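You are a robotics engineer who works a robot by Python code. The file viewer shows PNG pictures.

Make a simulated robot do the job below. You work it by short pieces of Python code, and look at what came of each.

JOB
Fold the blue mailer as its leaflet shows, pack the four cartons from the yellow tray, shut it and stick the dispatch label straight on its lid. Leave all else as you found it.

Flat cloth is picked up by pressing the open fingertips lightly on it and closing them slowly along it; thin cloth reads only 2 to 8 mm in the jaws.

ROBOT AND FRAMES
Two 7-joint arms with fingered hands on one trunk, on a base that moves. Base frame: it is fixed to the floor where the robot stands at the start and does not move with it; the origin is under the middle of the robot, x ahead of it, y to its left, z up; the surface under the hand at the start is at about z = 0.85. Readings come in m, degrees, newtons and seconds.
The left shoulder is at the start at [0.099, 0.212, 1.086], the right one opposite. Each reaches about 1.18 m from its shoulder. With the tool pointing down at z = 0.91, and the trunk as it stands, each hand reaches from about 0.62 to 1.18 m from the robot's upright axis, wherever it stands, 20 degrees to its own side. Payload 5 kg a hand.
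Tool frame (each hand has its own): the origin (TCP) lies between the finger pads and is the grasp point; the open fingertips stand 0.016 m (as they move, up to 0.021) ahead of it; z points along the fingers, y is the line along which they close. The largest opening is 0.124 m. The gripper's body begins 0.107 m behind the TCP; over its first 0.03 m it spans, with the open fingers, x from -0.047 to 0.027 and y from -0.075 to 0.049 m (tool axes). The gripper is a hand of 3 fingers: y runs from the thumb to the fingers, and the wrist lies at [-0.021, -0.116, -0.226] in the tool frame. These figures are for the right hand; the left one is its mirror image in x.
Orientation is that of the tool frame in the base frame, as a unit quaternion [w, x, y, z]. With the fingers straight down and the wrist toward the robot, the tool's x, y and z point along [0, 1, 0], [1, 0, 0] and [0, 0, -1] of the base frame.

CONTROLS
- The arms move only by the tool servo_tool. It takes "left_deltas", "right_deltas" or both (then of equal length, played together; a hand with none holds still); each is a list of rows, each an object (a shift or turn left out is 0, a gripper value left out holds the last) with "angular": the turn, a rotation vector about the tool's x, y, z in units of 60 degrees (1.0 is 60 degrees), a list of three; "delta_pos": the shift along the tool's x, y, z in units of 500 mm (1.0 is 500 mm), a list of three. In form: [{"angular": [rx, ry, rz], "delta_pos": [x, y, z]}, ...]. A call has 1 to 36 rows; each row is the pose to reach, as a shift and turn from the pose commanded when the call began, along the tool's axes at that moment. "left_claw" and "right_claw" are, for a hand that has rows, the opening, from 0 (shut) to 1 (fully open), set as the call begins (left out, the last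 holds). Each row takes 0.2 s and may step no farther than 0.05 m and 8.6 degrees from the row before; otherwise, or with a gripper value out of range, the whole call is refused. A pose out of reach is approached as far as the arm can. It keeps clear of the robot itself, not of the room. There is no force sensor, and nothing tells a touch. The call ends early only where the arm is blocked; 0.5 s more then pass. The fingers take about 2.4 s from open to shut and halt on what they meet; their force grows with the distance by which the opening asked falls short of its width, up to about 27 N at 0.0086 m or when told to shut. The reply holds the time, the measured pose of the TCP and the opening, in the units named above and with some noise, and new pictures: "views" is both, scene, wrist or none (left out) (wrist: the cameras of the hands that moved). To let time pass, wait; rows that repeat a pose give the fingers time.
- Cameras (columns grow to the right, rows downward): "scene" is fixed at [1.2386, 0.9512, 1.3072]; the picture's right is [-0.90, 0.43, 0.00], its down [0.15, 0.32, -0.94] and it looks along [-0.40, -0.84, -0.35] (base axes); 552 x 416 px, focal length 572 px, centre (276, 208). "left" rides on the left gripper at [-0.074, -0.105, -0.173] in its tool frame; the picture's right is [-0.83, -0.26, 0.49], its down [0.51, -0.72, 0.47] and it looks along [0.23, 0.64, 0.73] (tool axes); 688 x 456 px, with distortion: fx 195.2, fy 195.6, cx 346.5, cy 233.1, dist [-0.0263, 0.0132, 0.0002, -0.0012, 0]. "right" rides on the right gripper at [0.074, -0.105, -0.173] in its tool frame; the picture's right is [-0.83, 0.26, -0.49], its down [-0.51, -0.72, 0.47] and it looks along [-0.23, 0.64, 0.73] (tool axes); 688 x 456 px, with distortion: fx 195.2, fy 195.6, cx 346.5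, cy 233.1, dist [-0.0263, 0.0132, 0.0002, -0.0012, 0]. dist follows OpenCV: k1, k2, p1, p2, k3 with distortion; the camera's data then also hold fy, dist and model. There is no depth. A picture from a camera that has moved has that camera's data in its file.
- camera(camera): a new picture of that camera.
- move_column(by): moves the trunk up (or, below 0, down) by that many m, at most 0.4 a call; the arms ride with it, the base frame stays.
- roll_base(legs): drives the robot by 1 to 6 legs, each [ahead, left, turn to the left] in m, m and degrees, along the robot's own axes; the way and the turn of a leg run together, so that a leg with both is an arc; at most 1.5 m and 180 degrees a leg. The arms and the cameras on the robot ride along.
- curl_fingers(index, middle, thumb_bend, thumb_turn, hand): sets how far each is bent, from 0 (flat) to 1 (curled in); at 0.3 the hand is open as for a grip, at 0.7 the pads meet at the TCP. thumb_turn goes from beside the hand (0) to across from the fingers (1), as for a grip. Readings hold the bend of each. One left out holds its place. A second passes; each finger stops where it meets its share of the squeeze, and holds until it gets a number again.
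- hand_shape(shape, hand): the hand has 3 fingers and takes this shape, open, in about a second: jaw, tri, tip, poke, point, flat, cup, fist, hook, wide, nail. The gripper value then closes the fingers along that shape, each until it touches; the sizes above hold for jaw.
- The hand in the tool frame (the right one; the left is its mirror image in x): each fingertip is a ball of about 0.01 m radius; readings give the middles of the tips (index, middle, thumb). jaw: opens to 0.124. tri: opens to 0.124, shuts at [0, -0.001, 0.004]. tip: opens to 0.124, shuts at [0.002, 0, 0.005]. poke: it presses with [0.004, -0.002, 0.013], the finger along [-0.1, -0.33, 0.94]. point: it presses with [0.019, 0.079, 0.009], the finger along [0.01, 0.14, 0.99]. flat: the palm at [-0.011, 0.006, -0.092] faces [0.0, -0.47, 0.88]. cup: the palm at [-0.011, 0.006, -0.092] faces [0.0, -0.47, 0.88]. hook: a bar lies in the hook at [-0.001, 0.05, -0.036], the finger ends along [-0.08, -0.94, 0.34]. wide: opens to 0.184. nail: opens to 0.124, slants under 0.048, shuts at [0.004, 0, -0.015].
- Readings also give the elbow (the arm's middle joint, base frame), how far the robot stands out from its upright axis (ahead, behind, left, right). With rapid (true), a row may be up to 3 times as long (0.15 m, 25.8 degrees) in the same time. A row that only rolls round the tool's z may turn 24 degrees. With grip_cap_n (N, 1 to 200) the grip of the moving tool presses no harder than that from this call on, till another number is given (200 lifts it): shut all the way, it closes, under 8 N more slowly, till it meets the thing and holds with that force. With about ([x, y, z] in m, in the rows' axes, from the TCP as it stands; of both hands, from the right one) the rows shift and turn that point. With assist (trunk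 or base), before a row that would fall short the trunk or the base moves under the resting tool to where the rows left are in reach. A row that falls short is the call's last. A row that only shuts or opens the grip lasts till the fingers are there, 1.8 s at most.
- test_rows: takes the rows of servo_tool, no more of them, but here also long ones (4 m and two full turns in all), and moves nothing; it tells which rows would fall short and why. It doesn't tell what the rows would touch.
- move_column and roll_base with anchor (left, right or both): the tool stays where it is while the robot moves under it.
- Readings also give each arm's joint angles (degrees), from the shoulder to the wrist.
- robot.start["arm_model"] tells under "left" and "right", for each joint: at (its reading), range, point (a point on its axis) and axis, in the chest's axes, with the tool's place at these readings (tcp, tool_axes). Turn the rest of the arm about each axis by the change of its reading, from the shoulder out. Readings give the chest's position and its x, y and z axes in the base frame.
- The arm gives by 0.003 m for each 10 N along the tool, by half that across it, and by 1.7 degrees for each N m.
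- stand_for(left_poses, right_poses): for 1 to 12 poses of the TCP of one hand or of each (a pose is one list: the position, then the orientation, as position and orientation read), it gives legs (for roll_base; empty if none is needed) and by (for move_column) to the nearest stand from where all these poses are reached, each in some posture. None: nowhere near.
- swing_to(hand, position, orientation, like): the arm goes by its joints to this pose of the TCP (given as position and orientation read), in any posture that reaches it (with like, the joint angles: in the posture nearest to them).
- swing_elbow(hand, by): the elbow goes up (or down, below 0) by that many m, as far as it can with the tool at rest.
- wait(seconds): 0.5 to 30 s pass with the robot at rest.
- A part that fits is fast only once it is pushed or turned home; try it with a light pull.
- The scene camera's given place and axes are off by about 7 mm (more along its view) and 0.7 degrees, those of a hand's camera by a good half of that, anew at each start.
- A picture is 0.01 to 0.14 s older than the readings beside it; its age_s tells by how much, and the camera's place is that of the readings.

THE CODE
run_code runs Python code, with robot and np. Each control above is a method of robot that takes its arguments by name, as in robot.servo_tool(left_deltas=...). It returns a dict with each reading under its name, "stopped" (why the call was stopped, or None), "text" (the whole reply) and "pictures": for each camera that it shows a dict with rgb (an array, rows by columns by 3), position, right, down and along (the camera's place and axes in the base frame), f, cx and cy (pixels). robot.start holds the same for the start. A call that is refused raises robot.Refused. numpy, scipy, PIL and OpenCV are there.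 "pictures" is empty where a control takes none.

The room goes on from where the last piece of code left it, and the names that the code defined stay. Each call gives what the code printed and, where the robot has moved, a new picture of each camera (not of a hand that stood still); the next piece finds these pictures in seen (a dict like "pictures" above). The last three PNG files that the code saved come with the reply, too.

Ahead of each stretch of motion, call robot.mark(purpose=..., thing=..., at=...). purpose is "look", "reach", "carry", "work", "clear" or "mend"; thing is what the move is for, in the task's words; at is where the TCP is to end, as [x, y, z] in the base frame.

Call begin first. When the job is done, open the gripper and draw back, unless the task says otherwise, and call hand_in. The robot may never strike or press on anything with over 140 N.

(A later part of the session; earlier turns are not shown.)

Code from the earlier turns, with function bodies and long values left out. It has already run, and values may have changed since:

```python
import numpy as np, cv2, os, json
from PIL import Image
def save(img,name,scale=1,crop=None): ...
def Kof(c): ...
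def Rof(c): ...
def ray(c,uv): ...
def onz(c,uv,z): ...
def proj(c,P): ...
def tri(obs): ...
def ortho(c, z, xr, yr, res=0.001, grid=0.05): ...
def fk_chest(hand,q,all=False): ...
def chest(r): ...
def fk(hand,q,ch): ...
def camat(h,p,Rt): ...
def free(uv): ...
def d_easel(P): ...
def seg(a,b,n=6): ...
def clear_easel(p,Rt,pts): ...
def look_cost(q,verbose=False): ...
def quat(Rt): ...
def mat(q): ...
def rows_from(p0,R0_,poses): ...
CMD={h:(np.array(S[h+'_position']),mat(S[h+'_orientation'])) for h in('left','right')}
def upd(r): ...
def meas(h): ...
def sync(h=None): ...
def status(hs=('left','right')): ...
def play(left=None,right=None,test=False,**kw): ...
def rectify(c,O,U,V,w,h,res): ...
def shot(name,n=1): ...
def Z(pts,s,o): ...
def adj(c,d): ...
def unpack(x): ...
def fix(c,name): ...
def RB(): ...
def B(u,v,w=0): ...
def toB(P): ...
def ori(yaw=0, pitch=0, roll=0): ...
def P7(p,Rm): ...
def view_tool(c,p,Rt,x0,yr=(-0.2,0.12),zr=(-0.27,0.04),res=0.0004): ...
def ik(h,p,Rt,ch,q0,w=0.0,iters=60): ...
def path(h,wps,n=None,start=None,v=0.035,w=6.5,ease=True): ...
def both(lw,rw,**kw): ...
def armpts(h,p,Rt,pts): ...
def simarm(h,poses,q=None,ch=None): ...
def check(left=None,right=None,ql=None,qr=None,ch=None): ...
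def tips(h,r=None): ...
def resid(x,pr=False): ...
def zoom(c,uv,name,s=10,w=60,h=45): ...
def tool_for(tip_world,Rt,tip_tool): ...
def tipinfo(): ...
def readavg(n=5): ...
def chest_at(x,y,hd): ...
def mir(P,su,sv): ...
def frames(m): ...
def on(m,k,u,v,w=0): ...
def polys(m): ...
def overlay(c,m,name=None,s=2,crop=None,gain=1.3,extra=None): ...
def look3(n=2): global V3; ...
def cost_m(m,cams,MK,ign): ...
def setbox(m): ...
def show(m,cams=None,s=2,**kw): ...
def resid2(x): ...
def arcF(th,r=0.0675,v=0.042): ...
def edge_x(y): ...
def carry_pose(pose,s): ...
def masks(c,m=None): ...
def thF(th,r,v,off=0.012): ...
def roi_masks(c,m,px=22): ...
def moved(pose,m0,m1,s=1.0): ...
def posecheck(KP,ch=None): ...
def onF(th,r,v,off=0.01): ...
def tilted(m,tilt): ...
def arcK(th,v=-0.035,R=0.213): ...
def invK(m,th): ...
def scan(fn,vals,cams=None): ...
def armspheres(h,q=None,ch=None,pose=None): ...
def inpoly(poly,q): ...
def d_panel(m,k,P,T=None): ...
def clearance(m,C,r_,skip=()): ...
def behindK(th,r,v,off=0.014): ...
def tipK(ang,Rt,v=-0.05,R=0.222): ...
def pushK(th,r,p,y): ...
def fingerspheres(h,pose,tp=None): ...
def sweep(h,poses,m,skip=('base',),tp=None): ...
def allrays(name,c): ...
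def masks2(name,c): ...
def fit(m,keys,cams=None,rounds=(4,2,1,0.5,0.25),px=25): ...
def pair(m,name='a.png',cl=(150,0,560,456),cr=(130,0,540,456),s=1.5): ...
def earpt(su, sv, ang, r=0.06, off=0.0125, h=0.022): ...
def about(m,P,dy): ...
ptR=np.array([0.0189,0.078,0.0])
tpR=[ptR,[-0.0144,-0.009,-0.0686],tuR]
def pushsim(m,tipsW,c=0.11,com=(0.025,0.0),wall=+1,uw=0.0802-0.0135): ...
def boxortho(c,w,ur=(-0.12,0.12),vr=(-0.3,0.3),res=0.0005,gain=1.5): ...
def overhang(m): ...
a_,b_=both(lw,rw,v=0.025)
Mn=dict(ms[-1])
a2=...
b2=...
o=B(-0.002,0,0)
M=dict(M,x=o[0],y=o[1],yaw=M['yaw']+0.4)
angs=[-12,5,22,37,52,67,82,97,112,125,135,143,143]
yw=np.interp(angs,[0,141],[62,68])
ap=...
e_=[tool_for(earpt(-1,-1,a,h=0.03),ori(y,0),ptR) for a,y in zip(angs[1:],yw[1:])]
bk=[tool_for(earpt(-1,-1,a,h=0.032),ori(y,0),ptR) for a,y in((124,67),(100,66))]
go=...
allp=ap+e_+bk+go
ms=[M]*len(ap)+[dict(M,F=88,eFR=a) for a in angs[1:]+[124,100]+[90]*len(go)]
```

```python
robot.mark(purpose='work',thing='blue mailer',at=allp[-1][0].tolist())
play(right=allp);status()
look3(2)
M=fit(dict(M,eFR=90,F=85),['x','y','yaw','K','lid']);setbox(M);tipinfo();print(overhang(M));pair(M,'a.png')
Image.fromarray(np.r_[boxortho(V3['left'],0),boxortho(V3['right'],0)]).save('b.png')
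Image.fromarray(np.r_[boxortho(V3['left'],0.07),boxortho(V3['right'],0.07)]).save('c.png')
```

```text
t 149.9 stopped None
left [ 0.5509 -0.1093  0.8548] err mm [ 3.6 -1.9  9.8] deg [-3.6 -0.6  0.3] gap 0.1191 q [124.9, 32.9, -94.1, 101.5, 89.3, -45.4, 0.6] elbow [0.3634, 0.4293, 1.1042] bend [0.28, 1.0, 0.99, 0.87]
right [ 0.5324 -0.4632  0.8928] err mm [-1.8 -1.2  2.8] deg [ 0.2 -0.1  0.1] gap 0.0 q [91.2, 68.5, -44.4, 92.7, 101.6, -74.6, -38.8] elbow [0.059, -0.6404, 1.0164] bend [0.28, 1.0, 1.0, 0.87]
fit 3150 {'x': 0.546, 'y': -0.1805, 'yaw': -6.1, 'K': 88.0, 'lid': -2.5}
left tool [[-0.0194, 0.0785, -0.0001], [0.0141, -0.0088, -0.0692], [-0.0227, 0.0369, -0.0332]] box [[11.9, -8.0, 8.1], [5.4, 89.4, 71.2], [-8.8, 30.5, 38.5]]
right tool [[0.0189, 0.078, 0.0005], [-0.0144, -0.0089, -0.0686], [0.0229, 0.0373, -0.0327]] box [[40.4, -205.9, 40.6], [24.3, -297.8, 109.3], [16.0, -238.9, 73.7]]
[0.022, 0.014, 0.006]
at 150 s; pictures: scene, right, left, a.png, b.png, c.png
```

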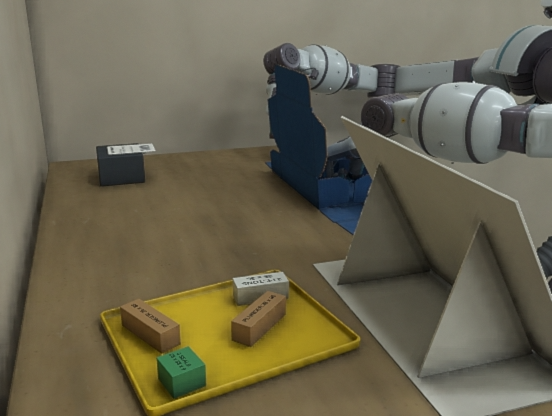

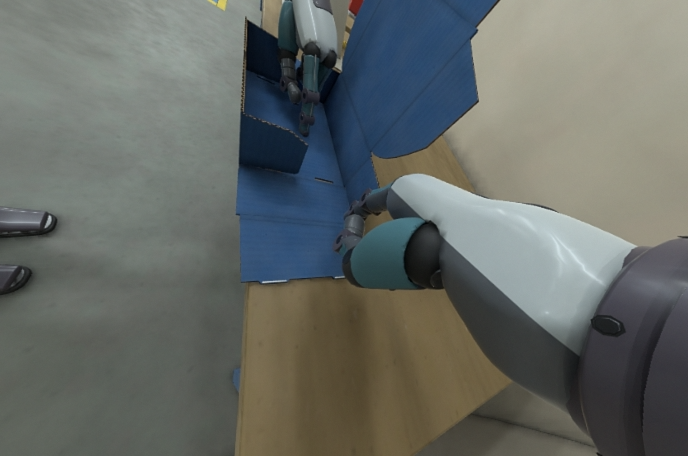

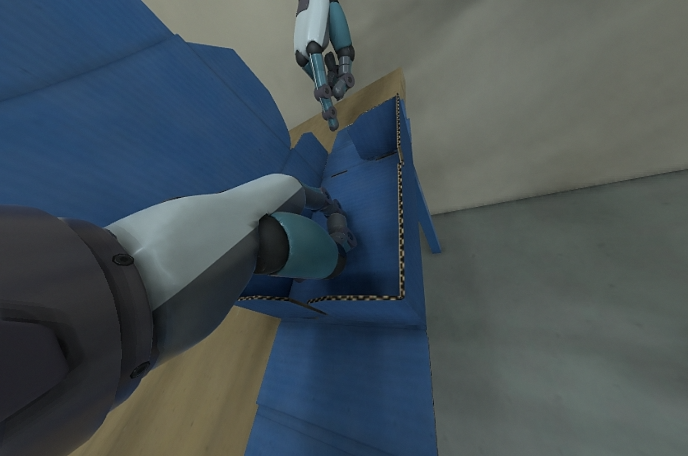

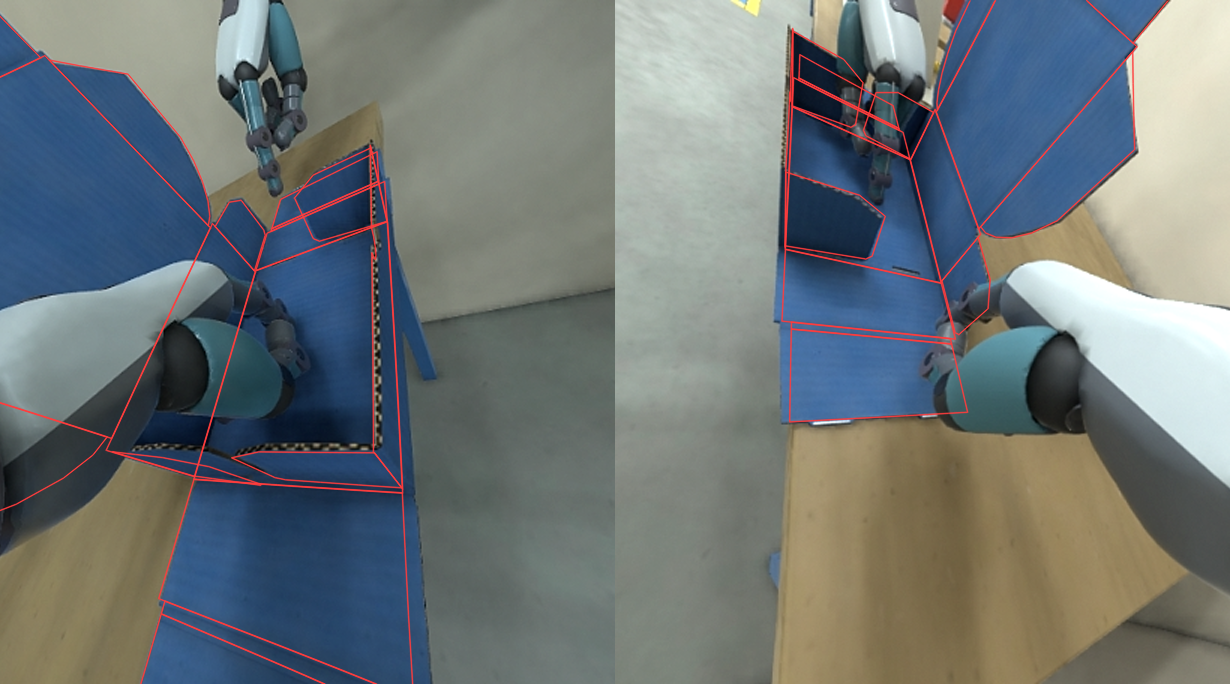

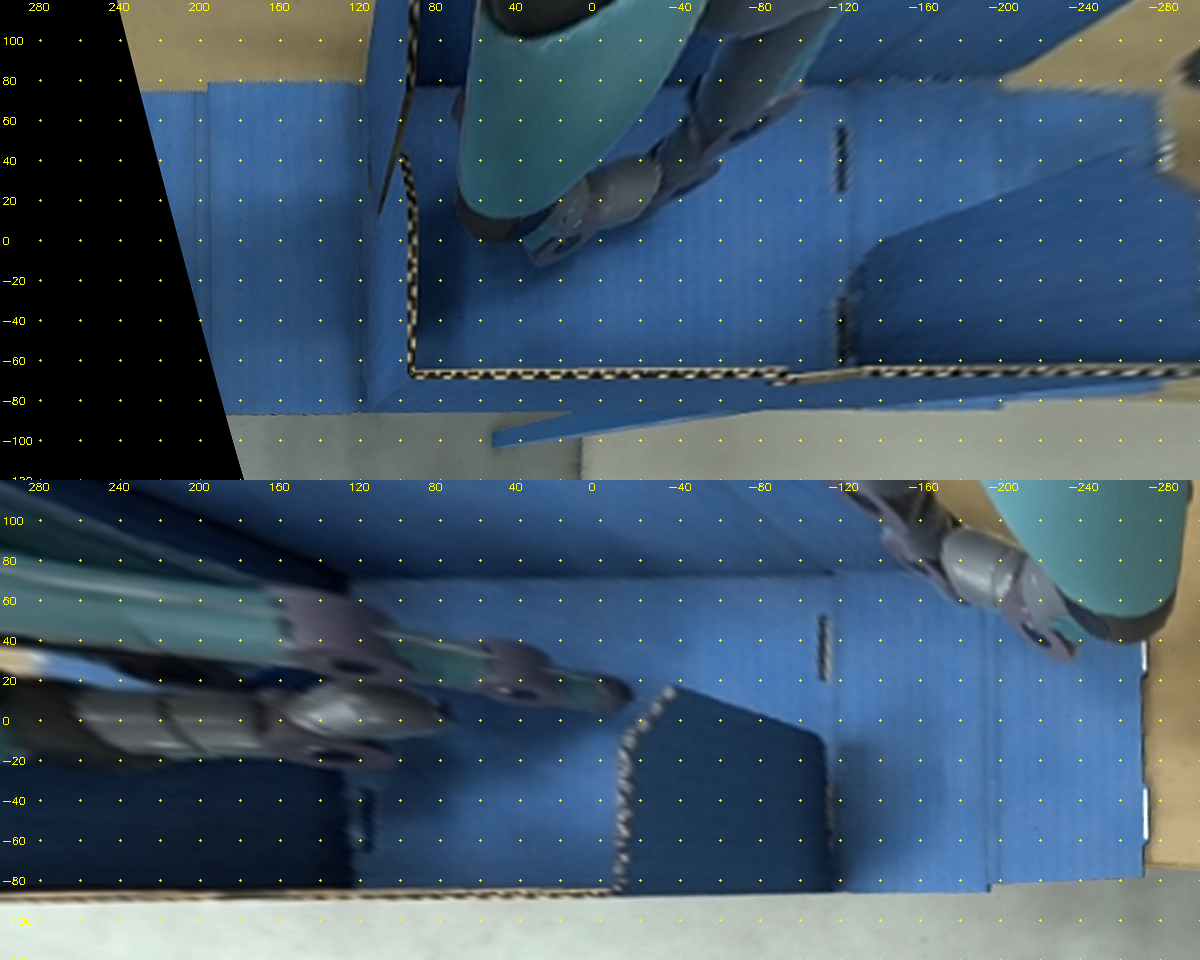

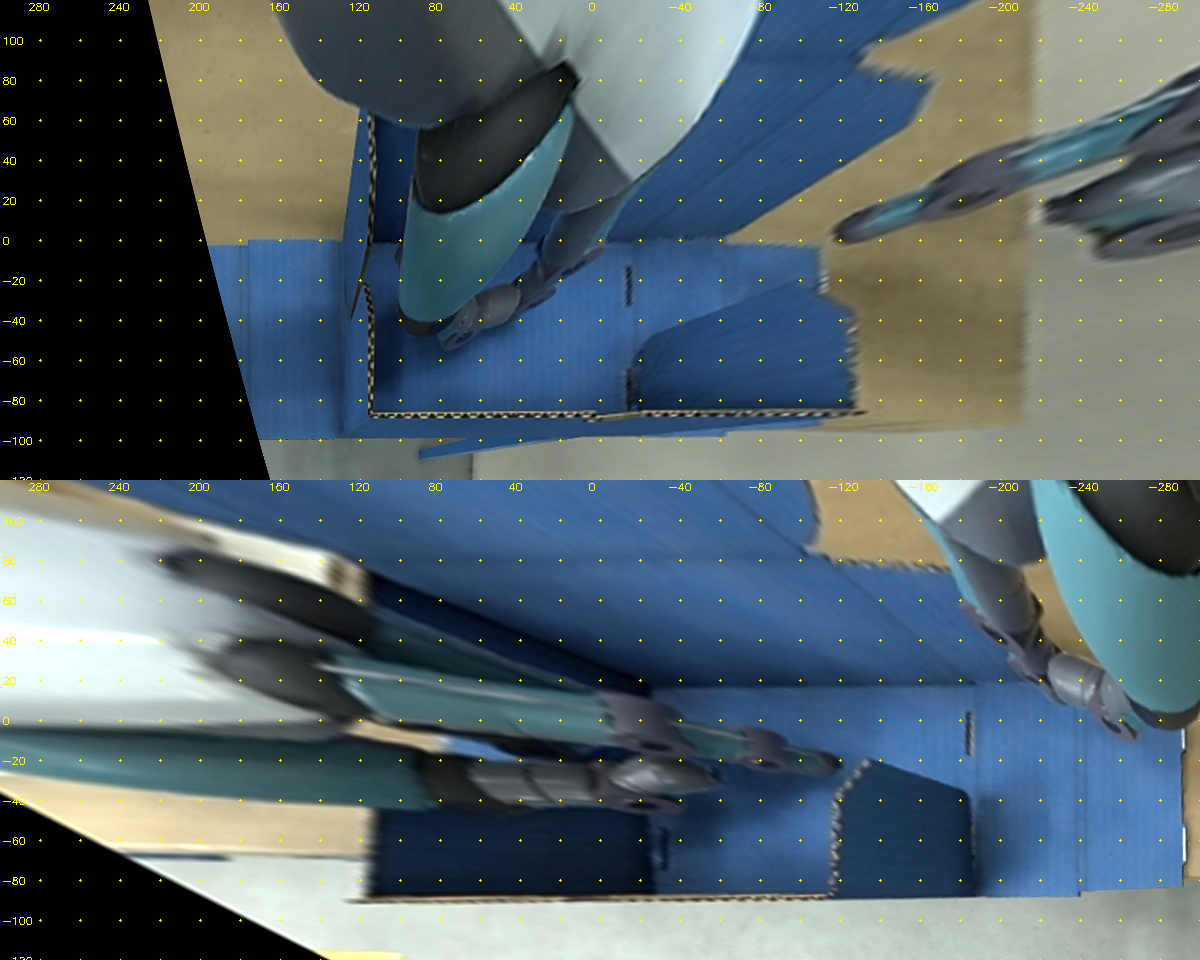

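```python
def debias(m,du=-0.0045,dv=0,dy=0):
    setbox(m);o=B(du,dv,0);m=dict(m,x=o[0],y=o[1],yaw=m['yaw']+dy);setbox(m);return m
M=debias(dict(M,F=87,K=87));print(overhang(M))
b_=path('right',[tool_for(B(0.085,-0.212,0.034),ori(57,0),ptR),tool_for(B(0.107,-0.195,0.029),ori(55,0),ptR),tool_for(B(0.1,-0.179,0.027),ori(55,0),ptR)],v=0.022,ease=False)
b_+=[tool_for(B(u,-0.178,0.027),ori(55,0),ptR) for u in(0.09,0.08,0.071,0.071,0.071,0.071)]
n=len(b_)
pin0=CMD['left'];up=(pin0[0]+[0,0,0.024],pin0[1]);mid=(pin0[0]+[0,0,0.012],pin0[1])
pin1=(pin0[0]+[-0.002,0,-0.001],pin0[1])
a_=[pin0]*(n-8)+[mid,up,up,up,up,up,(mid[0]+[-0.002,0,0],mid[1]),pin1]
sweep('right',b_,M,tp=tpR);check(a_,b_)
robot.mark(purpose='work',thing='blue mailer',at=b_[-1][0].tolist())
play(a_,b_);status()
look3(2)
M=debias(fit(dict(M,yaw=M['yaw']-4,x=M['x']-0.003),['x','y','yaw','K','lid','eKR']));tipinfo();print(overhang(M));pair(M,'a.png')
Image.fromarray(np.r_[boxortho(V3['left'],0),boxortho(V3['right'],0)]).save('b.png')
```

```text
[0.026, 0.018, 0.011]
right [(0.014, 'eKR', 17), (0.01, 'eKR', 17), (0.013, 'eKR', 17), (0.006, 'eKR', 17), (-0.004, 'eKR', 17), (-0.008, 'eKR', 17), (0.001, 'eKR', 17), (0.001, 'eKR', 17), (0.001, 'eKR', 17), (0.001, 'eKR', 17)]
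left n 10 err 0.0 margin 43 easel 0.134 @ 9 wall 0.66 table 0.046 q end [105.  29. -68. 101.  75. -68.  -2.] elbow [0.35 0.4  0.97]
right n 10 err 0.0 margin 40 easel 0.541 @ 6 wall 0.092 table 0.08 q end [ 92.  66. -46.  93.  97. -72. -32.] elbow [ 0.07 -0.63  1.01]
arm-arm 0.166 @ 6
t 152.5 stopped None
left [ 0.5484 -0.1073  0.8544] err mm [ 3.1  0.1 10.4] deg [-3.4 -0.5  0.4] gap 0.0006 q [125.1, 33.2, -94.2, 102.1, 89.0, -45.4, 1.1] elbow [0.3622, 0.4299, 1.1044] bend [0.27, 1.0, 0.99, 0.87]
right [ 0.5564 -0.4368  0.882 ] err mm [ 0.3 -1.   3. ] deg [-0.4 -0.2  0.4] gap 0.0 q [92.3, 65.6, -46.0, 93.3, 96.6, -72.4, -32.5] elbow [0.0772, -0.6331, 1.0088] bend [0.28, 1.0, 1.0, 0.87]
fit 3655 {'x': 0.5382, 'y': -0.1766, 'yaw': -8.9, 'K': 95.0, 'lid': -3.5, 'eKR': 8.0}
left tool [[-0.0174, 0.0789, -0.0012], [0.0141, -0.0088, -0.0692], [-0.0227, 0.0369, -0.0332]] box [[24.3, -7.9, 8.4], [11.0, 88.2, 70.8], [-0.1, 28.8, 37.9]]
right tool [[0.0194, 0.0769, -0.0004], [-0.0144, -0.0089, -0.0686], [0.0229, 0.0373, -0.0327]] box [[86.8, -178.7, 30.0], [69.9, -269.0, 98.7], [62.8, -210.3, 62.4]]
[0.023, 0.027, 0.031]
at 153 s; pictures: scene, right, left, a.png, b.png
```

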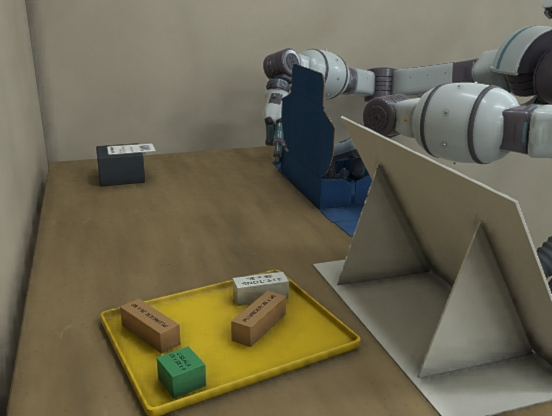

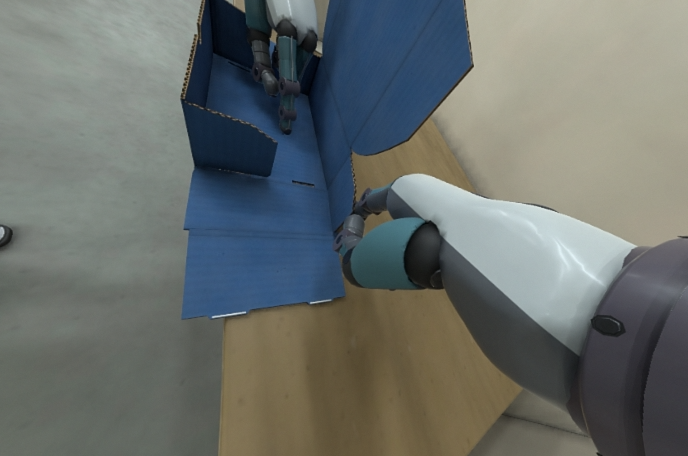

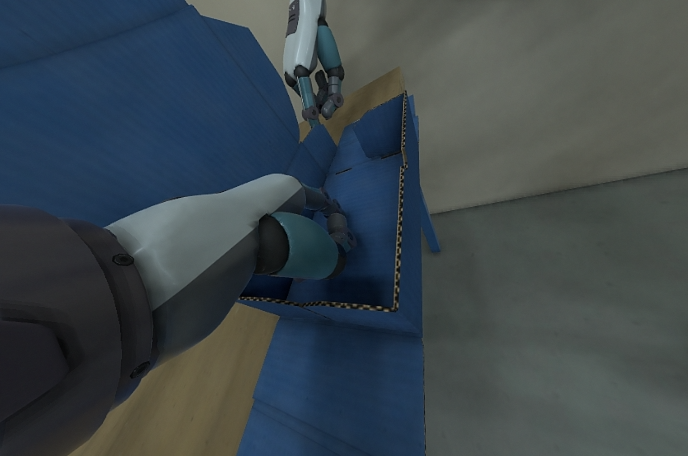

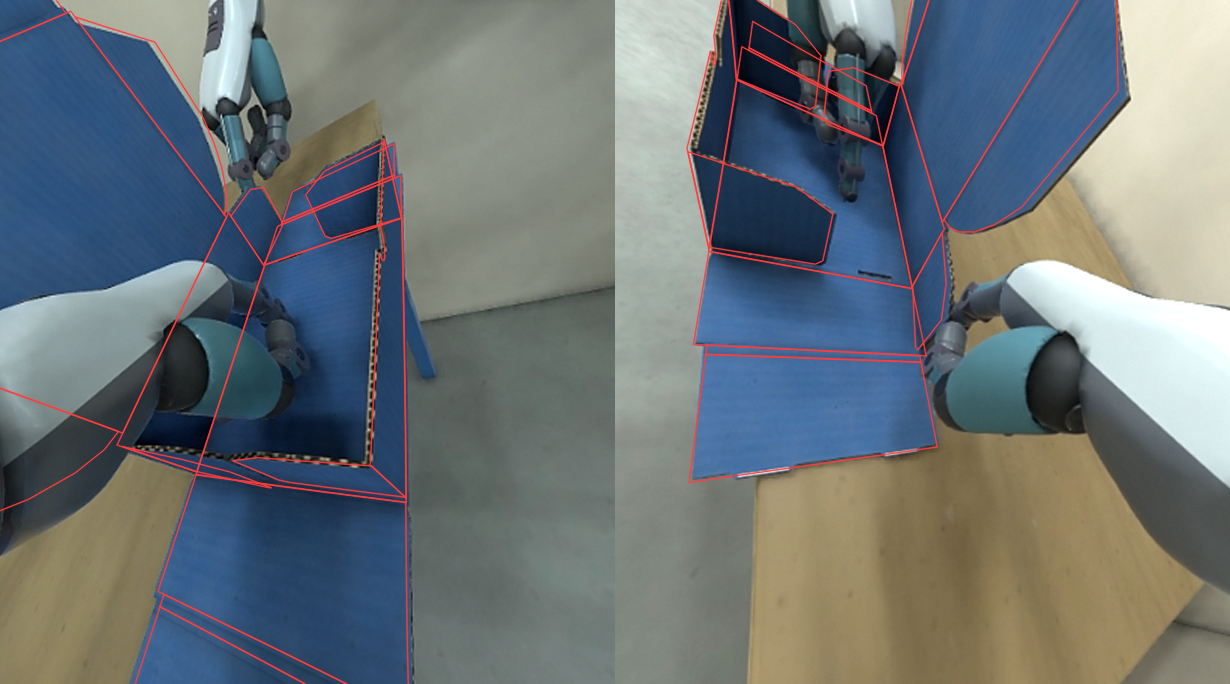

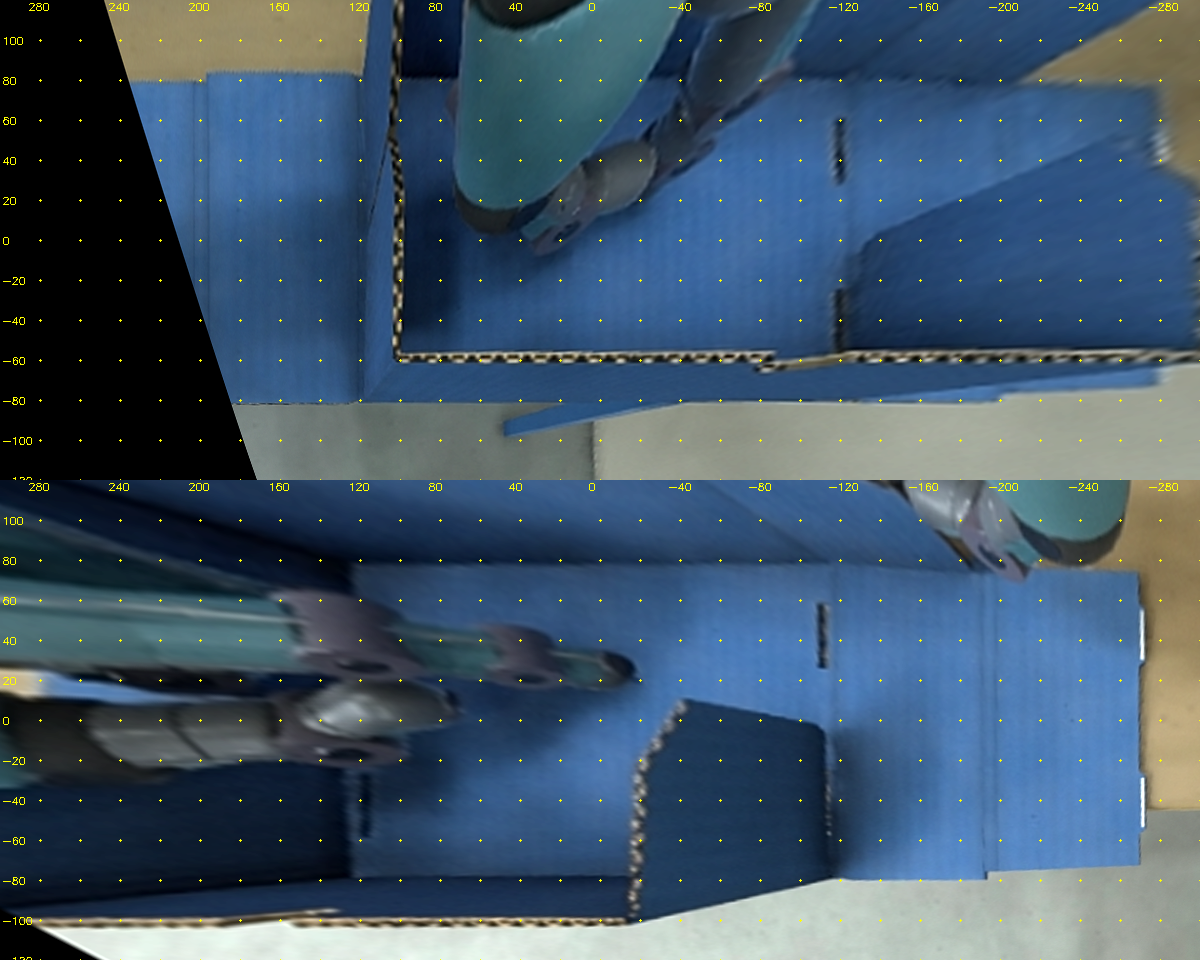

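```python
M=debias(M,0.0015,0.0005,0);print(overhang(M))
angs=[18,33,48,63,78,93,108,122,134,144,144]
yw=np.interp(angs,[0,60,141],[55,57,60]);rr=np.interp(angs,[0,60,141],[0,0,-5])
e_=[tool_for(earpt(1,-1,a,h=0.028+0.012*min(1,a/120)),ori(y,0,r_),ptR) for a,y,r_ in zip(angs,yw,rr)]
bk=[tool_for(earpt(1,-1,a,h=h_),ori(y,0,r_),ptR) for a,h_,y,r_ in((125,0.043,62,-2),(102,0.046,65,2))]
go=path('right',[tool_for(B(0.0,-0.155,0.052),ori(70,0,8),ptR),tool_for(B(-0.045,-0.19,0.06),ori(76,0,20),ptR)],start=bk[-1],v=0.03,ease=False)
allp=e_+bk+go
ms=[dict(M,K=94,eKR=a) for a in angs+[125,102]+[90]*len(go)]
sweep('right',allp,ms,tp=tpR,skip=('base','eKR'));check(None,allp);print(ori(90,0,80).round(2)[:,2],RB()[:,0])
```

```text
[0.021, 0.025, 0.029]
right [(0.02, 'SR', 17), (0.021, 'SR', 17), (0.023, 'SR', 17), (0.024, 'SR', 17), (0.026, 'SR', 17), (0.018, 'eFR', 17), (0.016, 'eFR', 19), (0.008, 'eFR', 19), (0.008, 'eFR', 19), (0.014, 'eFR', 19), (0.014, 'eFR', 19), (0.011, 'eFR', 19), (0.017, 'eFR', 17), (0.018, 'eFR', 17), (0.032, 'eFR', 17), (0.047, 'SR', 17), (0.05, 'SR', 17)]
right n 17 err 0.0 margin 23 easel 0.434 @ 9 wall 0.072 table 0.085 q end [ 94.  68. -48.  90. 119. -92. -42.] elbow [ 0.06 -0.64  1.02]
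arm-arm 0.057 @ 9
[-0.97  0.15 -0.17] [ 0.98794172 -0.15482621 -0.        ]
at 153 s; pictures: none, as the robot has not moved
```

```python
def sidept(th,ph,d,off=0.0125):
    a=lambda x:np.array([np.cos(np.radians(x)),np.sin(np.radians(x))]);n=lambda x:np.array([np.sin(np.radians(x)),-np.cos(np.radians(x))])
    return np.array([0.1195,-0.001])+0.0742*a(th)+0.0063*a(th+ph/2)+d*a(th+ph)+off*n(th+ph)
def jawtips(h,cl):
    sg=1 if h=='right' else -1;y=0.0105+0.0612*cl;z=0.005+0.005*np.sin(np.pi*cl)
    return [np.array([0.0085*sg,y,z]),np.array([-0.016*sg,y,z]),np.array([0,-y,z-0.002])]
def sidepose(h,u,sw,yaw,pitch,roll,cl,fin=None):
    sv=-1 if h=='right' else 1;tp=jawtips(h,cl);t=(tp[0]+tp[1])/2 if fin is None else tp[0]*(1-fin)+tp[1]*fin
    return tool_for(B(u,sv*sw[0],sw[1]),ori(-sv*yaw,pitch,sv*roll),t)
def sideplan(h,u0=-0.0635,cl=0.4,Y=84,P=25):
    K_=[ # th, ph, d, u, yaw,pitch,roll,fin
     (0,0,0.04,u0,Y,0,72,1),(8,8,0.04,u0,Y,0,70,1),(18,15,0.04,u0+0.004,Y,2,64,1),(30,18,0.04,u0+0.010,Y,4,57,0.9),(42,20,0.041,u0+0.016,Y,6,50,0.8),(54,22,0.042,u0+0.022,Y,8,43,0.7),(66,25,0.043,u0+0.027,Y,11,36,0.6),(77,30,0.044,u0+0.032,Y,14,29,0.5),(86,38,0.045,u0+0.037,Y,17,22,0.5),(90,52,0.046,u0+0.042,Y,20,15,0.5),(90,68,0.047,u0+0.046,Y,P-2,8,0.5),(90,84,0.047,u0+0.049,Y,P,2,0.5),(90,98,0.047,u0+0.051,Y,P-2,0,0.5),(90,112,0.047,u0+0.052,Y,P-8,0,0.5),(90,125,0.047,u0+0.053,Y,P-14,0,0.5)]
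    ps=[sidepose(h,k[3],sidept(*k[:3]),k[4],k[5],k[6],cl,k[7]) for k in K_];c='R' if h=='right' else 'L'
    return ps,[dict(M,**{'S'+c:k[0],'I'+c:k[1],'eKR':90,'K':87}) for k in K_]
ps,ms=sideplan('right')
tpJ=jawtips('right',0.4)
pre=[sidepose('right',-0.115,(0.235,0.03),80,0,55,0.4,1),sidepose('right',-0.108,(0.24,-0.022),84,0,70,0.4,1),sidepose('right',-0.07,(0.24,-0.028),84,0,72,0.4,1)]
go=path('right',[tool_for(B(0.0,-0.155,0.052),ori(70,0,-8),ptR),tool_for(B(-0.045,-0.19,0.06),ori(76,0,-22),ptR)],start=bk[-1],v=0.03,ease=False)
ap=path('right',pre,start=go[-1])
res=check(None,e_+bk+go+ap+ps)
for x in res['right'][0][len(e_+bk):]: print(x[0].round(),round(x[1],4),x[2][3].round(2),x[2][5].round(2))
for p,Rt in ps: print((toB(p+np.array(tpJ)@Rt.T)*1000).round().tolist())
```

```text
right n 43 err 0.0 margin 4 easel 0.384 @ 42 wall 0.027 table -0.02 q end [-11. 125.  30. 104. -16.  43.  98.] elbow [ 0.11 -0.59  1.29]
arm-arm 0.031 @ 42
[ 91.  70. -46. 104. 100. -72. -34.] 0.0 [ 0.05 -0.65  1.02] [ 0.45 -0.49  1.13]
[ 90.  73. -44. 107. 100. -70. -39.] 0.0 [ 0.02 -0.65  1.03] [ 0.43 -0.5   1.13]
[ 87.  76. -42. 110. 100. -66. -43.] 0.0 [-0.   -0.66  1.04] [ 0.4  -0.51  1.13]
[ 83.  81. -40. 113. 101. -62. -47.] 0.0 [-0.03 -0.67  1.06] [ 0.37 -0.51  1.14]
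[ 79.  86. -38. 117. 102. -56. -52.] 0.0 [-0.07 -0.67  1.09] [ 0.34 -0.52  1.14]
[ 76.  91. -38. 121. 102. -49. -53.] 0.0 [-0.1  -0.68  1.11] [ 0.31 -0.51  1.13]
[ 74.  97. -40. 126. 101. -40. -54.] 0.0 [-0.13 -0.67  1.15] [ 0.28 -0.5   1.12]
[ 75. 102. -46. 131.  98. -30. -55.] 0.0 [-0.16 -0.67  1.18] [ 0.24 -0.49  1.1 ]
[ 74. 107. -52. 136.  88. -19. -52.] 0.0 [-0.18 -0.66  1.21] [ 0.2  -0.48  1.08]
[ 80. 108. -63. 139.  61. -11. -35.] 0.0 [-0.2  -0.65  1.2 ] [ 0.17 -0.47  1.05]
[ 97. 107. -83. 140.  32.  -9. -18.] 0.0 [-0.22 -0.66  1.16] [ 0.15 -0.47  1.01]
[ 118.  107. -109.  138.    4.   -7.   -3.] 0.0 [-0.23 -0.66  1.11] [ 0.14 -0.48  0.96]
[ 138.  109. -130.  135.  -14.   -4.    5.] 0.0 [-0.25 -0.65  1.06] [ 0.14 -0.48  0.92]
[ 146.  109. -137.  133.  -22.   -3.   10.] 0.0 [-0.24 -0.65  1.04] [ 0.15 -0.49  0.91]
[ 153.  107. -143.  131.  -30.   -4.   18.] 0.0 [-0.22 -0.65  1.03] [ 0.18 -0.49  0.9 ]
[ 146.  104. -136.  131.  -40.   -5.   30.] 0.0 [-0.21 -0.66  1.05] [ 0.18 -0.49  0.92]
[ 123.  102. -112.  132.  -42.   -6.   39.] 0.0 [-0.2  -0.67  1.1 ] [ 0.18 -0.49  0.95]
[ 90. 102. -76. 132. -24.  -2.  32.] 0.0 [-0.18 -0.67  1.15] [ 0.2  -0.5   0.99]
[ 59. 106. -43. 130. -15.   3.  37.] 0.0 [-0.15 -0.66  1.22] [ 0.23 -0.5   1.04]
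[ 44. 111. -26. 128. -12.   9.  45.] 0.0 [-0.12 -0.65  1.27] [ 0.26 -0.5   1.08]
[ 35. 115. -15. 125. -11.  15.  55.] 0.0 [-0.09 -0.63  1.3 ] [ 0.29 -0.5   1.12]
[ 28. 116.  -5. 122. -12.  22.  64.] 0.0 [-0.06 -0.63  1.31] [ 0.32 -0.49  1.14]
[ 19. 116.   5. 118. -13.  27.  72.] 0.0 [-0.03 -0.63  1.3 ] [ 0.36 -0.48  1.15]
[ 10. 116.  15. 114. -12.  32.  78.] 0.0 [-0.   -0.63  1.29] [ 0.39 -0.47  1.15]
[  2. 117.  23. 111. -10.  37.  82.] 0.0 [ 0.03 -0.63  1.28] [ 0.42 -0.47  1.14]
[ -6. 117.  28. 107.  -6.  41.  83.] 0.0 [ 0.05 -0.62  1.26] [ 0.44 -0.47  1.12]
[-11. 118.  31. 104.  -3.  44.  84.] 0.0 [ 0.07 -0.62  1.25] [ 0.46 -0.47  1.1 ]
[-13. 120.  32. 103.  -4.  44.  87.] 0.0 [ 0.09 -0.61  1.26] [ 0.47 -0.47  1.09]
[-11. 123.  30. 103.  -9.  43.  92.] 0.0 [ 0.1  -0.6   1.27] [ 0.48 -0.45  1.1 ]
[-11. 125.  30. 104. -16.  43.  98.] 0.0 [ 0.11 -0.59  1.29] [ 0.48 -0.43  1.11]
[[-71.0, -239.0, -37.0], [-63.0, -240.0, -13.0], [-78.0, -309.0, -28.0]]
[[-72.0, -240.0, -13.0], [-64.0, -241.0, 10.0], [-78.0, -310.0, -5.0]]
[[-70.0, -235.0, 14.0], [-59.0, -236.0, 36.0], [-73.0, -305.0, 21.0]]
[[-65.0, -223.0, 43.0], [-52.0, -225.0, 63.0], [-66.0, -294.0, 48.0]]
[[-60.0, -207.0, 69.0], [-44.0, -209.0, 88.0], [-58.0, -278.0, 72.0]]
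[[-54.0, -187.0, 91.0], [-36.0, -189.0, 107.0], [-50.0, -257.0, 91.0]]
[[-48.0, -161.0, 108.0], [-29.0, -164.0, 122.0], [-42.0, -232.0, 103.0]]
[[-42.0, -134.0, 117.0], [-21.0, -136.0, 129.0], [-35.0, -203.0, 108.0]]
[[-38.0, -107.0, 119.0], [-15.0, -109.0, 128.0], [-30.0, -176.0, 105.0]]
[[-33.0, -87.0, 114.0], [-10.0, -89.0, 120.0], [-26.0, -154.0, 95.0]]
[[-30.0, -76.0, 106.0], [-5.0, -78.0, 109.0], [-24.0, -142.0, 82.0]]
[[-27.0, -69.0, 95.0], [-2.0, -71.0, 96.0], [-24.0, -133.0, 67.0]]
[[-25.0, -65.0, 83.0], [-0.0, -68.0, 83.0], [-23.0, -131.0, 58.0]]
[[-24.0, -65.0, 71.0], [1.0, -67.0, 71.0], [-22.0, -133.0, 52.0]]
[[-23.0, -67.0, 59.0], [2.0, -70.0, 59.0], [-21.0, -137.0, 48.0]]
at 153 s; pictures: none, as the robot has not moved
```

```python
def sideplan(h,u0=-0.0625,Y0=74,Y=84,P=25):
    c='R' if h=='right' else 'L'
    pre=[((0.300,0.020),u0-0.008,Y0,45),((0.297,-0.018),u0-0.004,Y0,50),((0.275,-0.032),u0-0.001,Y0,52),((0.254,-0.028),u0,Y0,52)]
    K_=[ # th, ph, d, u, yaw,pitch,claw,fin
     (-3,0,0.053,u0,Y0,52,1,1),(5,0,0.052,u0,Y0+1,51,1,1),(13,3,0.050,u0,Y0+2,49,1,1),(21,8,0.048,u0+0.002,Y0+3,46,1,1),(30,14,0.046,u0+0.005,Y0+4,43,1,1),(39,18,0.045,u0+0.009,Y0+5,40,1,1),
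     (48,20,0.044,u0+0.013,Y0+6,37,0.92,1),(56,22,0.044,u0+0.018,Y0+7,34,0.835,1),(64,24,0.044,u0+0.024,Y0+8,31,0.75,1),(72,27,0.044,u0+0.031,Y0+9,29,0.667,1),(79,31,0.044,u0+0.039,Y,27,0.583,1),(85,37,0.045,u0+0.047,Y,26,0.5,1),(90,45,0.046,u0+0.054,Y,P,0.42,1),
     (90,58,0.046,u0+0.058,Y,P,0.4,1),(90,72,0.047,u0+0.061,Y,P,0.4,1),(90,86,0.047,u0+0.063,Y,P,0.4,1),(90,99,0.047,u0+0.064,Y,P-2,0.4,1),(90,112,0.047,u0+0.064,Y,P-8,0.4,1),(90,125,0.047,u0+0.064,Y,P-14,0.4,1)]
    pp=[sidepose(h,u,sw,y,p,0,1,1) for sw,u,y,p in pre]
    ps=[sidepose(h,k[3],sidept(*k[:3]),k[4],k[5],0,k[6],k[7]) for k in K_]
    return pp,ps,[dict(M,**{'S'+c:k[0],'I'+c:k[1],'eKR':90,'K':87}) for k in K_],[k[6] for k in K_]
pp,ps,ms,cls=sideplan('right')
go=path('right',[tool_for(B(0.005,-0.16,0.052),ori(68,6,0),ptR),tool_for(B(-0.025,-0.215,0.075),ori(72,20,0),ptR)],start=bk[-1],v=0.03,ease=False)
ap=path('right',pp,start=go[-1])
res=check(None,e_+bk+go+ap+ps)
for x in res['right'][0][len(e_+bk):]: print(x[0].round(),round(x[1],4),x[2][3].round(2),x[2][5].round(2))
for (p,Rt),cl in zip(pp+ps,[1]*4+cls): print((toB(p+np.array(jawtips('right',cl))@Rt.T)*1000).round().tolist())
```

```text
right n 44 err 0.0 margin 22 easel 0.383 @ 43 wall 0.022 table -0.171 q end [ 86.  58. -37. 104. 107. -76. -43.] elbow [ 0.1  -0.61  0.96]
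arm-arm 0.03 @ 43
[ 88.  70. -44. 102. 105. -70. -37.] 0.0 [ 0.04 -0.65  1.02] [ 0.45 -0.52  1.11]
[ 83.  74. -39. 101. 112. -68. -45.] 0.0 [ 0.01 -0.66  1.02] [ 0.43 -0.56  1.1 ]
[ 75.  76. -33.  99. 121. -66. -54.] 0.0 [-0.02 -0.66  1.03] [ 0.41 -0.6   1.09]
[ 65.  78. -25.  98. 129. -65. -63.] 0.0 [-0.04 -0.67  1.03] [ 0.4  -0.63  1.07]
[ 51.  81. -14.  98. 137. -63. -69.] 0.0 [-0.07 -0.67  1.04] [ 0.37 -0.66  1.05]
[ 31.  80.   4.  98. 142. -64. -76.] 0.0 [-0.1  -0.67  1.03] [ 0.35 -0.68  1.03]
[ 28.  67.  16.  96. 135. -73. -73.] 0.0 [-0.11 -0.64  0.93] [ 0.32 -0.71  0.99]
[ 30.  56.  21.  93. 132. -81. -74.] 0.0 [-0.11 -0.6   0.85] [ 0.3  -0.72  0.93]
[ 32.  49.  22.  89. 130. -85. -76.] 0.0 [-0.1  -0.57  0.8 ] [ 0.3  -0.73  0.88]
[ 34.  44.  22.  86. 129. -88. -79.] 0.0 [-0.09 -0.54  0.77] [ 0.3  -0.73  0.83]
[ 34.  42.  21.  87. 128. -87. -79.] 0.0 [-0.09 -0.52  0.76] [ 0.31 -0.71  0.81]
[ 34.  41.  21.  90. 127. -85. -77.] 0.0 [-0.09 -0.52  0.75] [ 0.31 -0.69  0.82]
[ 34.  41.  21.  90. 127. -85. -77.] 0.0 [-0.09 -0.52  0.75] [ 0.31 -0.69  0.83]
[ 35.  42.  21.  91. 127. -85. -75.] 0.0 [-0.08 -0.53  0.76] [ 0.32 -0.69  0.85]
[ 36.  44.  21.  93. 127. -85. -72.] 0.0 [-0.08 -0.54  0.77] [ 0.32 -0.69  0.88]
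[ 37.  47.  19.  95. 127. -85. -69.] 0.0 [-0.07 -0.56  0.79] [ 0.33 -0.68  0.92]
[ 39.  50.  17.  97. 126. -84. -66.] 0.0 [-0.06 -0.57  0.81] [ 0.34 -0.67  0.96]
[ 42.  53.  15.  98. 126. -83. -64.] 0.0 [-0.05 -0.59  0.83] [ 0.35 -0.66  0.99]
[ 46.  55.  11. 100. 125. -82. -61.] 0.0 [-0.04 -0.6   0.85] [ 0.37 -0.64  1.02]
[ 50.  58.   6. 101. 124. -81. -58.] 0.0 [-0.02 -0.61  0.87] [ 0.38 -0.62  1.05]
[ 56.  59.   0. 102. 123. -80. -55.] 0.0 [-0.   -0.62  0.89] [ 0.4  -0.59  1.08]
[ 62.  60.  -6. 102. 122. -79. -53.] 0.0 [ 0.02 -0.62  0.91] [ 0.42 -0.57  1.1 ]
[ 68.  60. -12. 102. 120. -79. -51.] 0.0 [ 0.04 -0.61  0.92] [ 0.43 -0.54  1.11]
[ 72.  59. -16. 103. 119. -78. -49.] 0.0 [ 0.06 -0.61  0.92] [ 0.45 -0.52  1.12]
[ 75.  58. -20. 103. 117. -76. -48.] 0.0 [ 0.07 -0.61  0.93] [ 0.46 -0.5   1.12]
[ 76.  57. -22. 103. 116. -75. -48.] 0.0 [ 0.08 -0.6   0.93] [ 0.46 -0.49  1.12]
[ 76.  57. -23. 103. 116. -74. -48.] 0.0 [ 0.08 -0.6   0.92] [ 0.47 -0.48  1.11]
[ 76.  56. -24. 103. 115. -73. -48.] 0.0 [ 0.08 -0.6   0.92] [ 0.47 -0.47  1.09]
[ 77.  57. -26. 103. 114. -73. -48.] 0.0 [ 0.09 -0.6   0.92] [ 0.47 -0.47  1.09]
[ 81.  57. -31. 103. 110. -75. -45.] 0.0 [ 0.1  -0.6   0.94] [ 0.48 -0.45  1.1 ]
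[ 86.  58. -37. 104. 107. -76. -43.] 0.0 [ 0.1  -0.61  0.96] [ 0.48 -0.43  1.11]
[[-94.0, -293.0, 20.0], [-71.0, -300.0, 20.0], [-114.0, -394.0, -80.0]]
[[-90.0, -290.0, -18.0], [-66.0, -297.0, -18.0], [-108.0, -383.0, -127.0]]
[[-87.0, -268.0, -32.0], [-64.0, -275.0, -32.0], [-104.0, -357.0, -144.0]]
[[-86.0, -247.0, -28.0], [-62.0, -254.0, -28.0], [-103.0, -336.0, -140.0]]
[[-86.0, -245.0, -20.0], [-63.0, -252.0, -20.0], [-103.0, -334.0, -132.0]]
[[-86.0, -246.0, -2.0], [-62.0, -253.0, -2.0], [-102.0, -337.0, -112.0]]
[[-86.0, -243.0, 19.0], [-62.0, -249.0, 19.0], [-101.0, -338.0, -88.0]]
[[-84.0, -237.0, 41.0], [-61.0, -243.0, 41.0], [-99.0, -337.0, -61.0]]
[[-81.0, -225.0, 63.0], [-58.0, -231.0, 63.0], [-95.0, -331.0, -33.0]]
[[-78.0, -212.0, 81.0], [-54.0, -216.0, 81.0], [-90.0, -322.0, -9.0]]
[[-74.0, -196.0, 96.0], [-49.0, -201.0, 96.0], [-84.0, -304.0, 17.0]]
[[-69.0, -181.0, 107.0], [-44.0, -185.0, 107.0], [-76.0, -284.0, 40.0]]
[[-63.0, -164.0, 115.0], [-39.0, -168.0, 115.0], [-68.0, -262.0, 59.0]]
[[-56.0, -145.0, 121.0], [-31.0, -148.0, 121.0], [-58.0, -237.0, 73.0]]
[[-48.0, -127.0, 124.0], [-24.0, -130.0, 124.0], [-48.0, -211.0, 84.0]]
[[-40.0, -109.0, 124.0], [-16.0, -111.0, 124.0], [-39.0, -184.0, 90.0]]
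[[-33.0, -91.0, 120.0], [-9.0, -93.0, 120.0], [-31.0, -158.0, 92.0]]
[[-29.0, -81.0, 114.0], [-4.0, -84.0, 114.0], [-27.0, -146.0, 86.0]]
[[-26.0, -72.0, 105.0], [-2.0, -75.0, 105.0], [-24.0, -137.0, 77.0]]
[[-24.0, -67.0, 94.0], [0.0, -69.0, 94.0], [-22.0, -131.0, 66.0]]
[[-23.0, -64.0, 82.0], [1.0, -66.0, 82.0], [-21.0, -129.0, 57.0]]
[[-23.0, -63.0, 71.0], [1.0, -66.0, 71.0], [-21.0, -131.0, 52.0]]
[[-23.0, -66.0, 59.0], [1.0, -68.0, 59.0], [-22.0, -135.0, 48.0]]
at 153 s; pictures: none, as the robot has not moved
```

```python
go=path('right',[tool_for(B(0.0,-0.155,0.054),ori(66,5,0),ptR),tool_for(B(-0.05,-0.19,0.07),ori(68,16,0),ptR)],start=bk[-1],v=0.03,ease=False)
allp=e_+bk+go
check(None,allp)
robot.mark(purpose='work',thing='blue mailer',at=allp[-1][0].tolist())
play(right=allp);status()
look3(2)
M=debias(fit(dict(M,eKR=88,K=88),['x','y','yaw','K','lid']),-0.003);tipinfo();print(overhang(M));pair(M,'a.png')
Image.fromarray(np.r_[boxortho(V3['left'],0),boxortho(V3['right'],0)]).save('b.png')
Image.fromarray(np.r_[boxortho(V3['left'],0.071),boxortho(V3['right'],0.071)]).save('c.png')
```

```text
right n 17 err 0.0 margin 34 easel 0.434 @ 9 wall 0.034 table 0.085 q end [ 67.  85. -31. 107. 128. -56. -56.] elbow [-0.07 -0.67  1.07]
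arm-arm 0.057 @ 9
t 156.6 stopped None
left [ 0.5488 -0.1094  0.855 ] err mm [ 3.5 -2.  11. ] deg [-3.6 -0.6  0.8] gap 0.0006 q [125.1, 33.2, -94.2, 102.2, 88.6, -45.2, 1.6] elbow [0.3622, 0.4299, 1.1044] bend [0.28, 1.0, 0.99, 0.87]
right [ 0.4353 -0.4308  0.9021] err mm [ 1.1 -1.2  1.6] deg [-0.2 -0.2  0.3] gap 0.1189 q [75.4, 86.4, -40.5, 106.9, 129.3, -55.2, -57.3] elbow [-0.0705, -0.6752, 1.083] bend [0.28, 1.0, 1.0, 0.87]
fit 3232 {'x': 0.5414, 'y': -0.1759, 'yaw': -9.1, 'K': 92.0, 'lid': -3.5}
left tool [[-0.0191, 0.0783, -0.0002], [0.0141, -0.0088, -0.0692], [-0.0227, 0.0369, -0.0332]] box [[19.4, -11.2, 8.3], [6.8, 85.3, 71.4], [-3.8, 25.7, 38.7]]
right tool [[0.0185, 0.0776, 0.0003], [-0.0144, -0.0089, -0.0686], [0.0229, 0.0373, -0.0327]] box [[-51.3, -192.2, 71.0], [-58.3, -299.2, 113.7], [-73.0, -235.0, 91.7]]
[0.017, 0.022, 0.027]
at 157 s; pictures: scene, right, a.png, b.png, c.png
```

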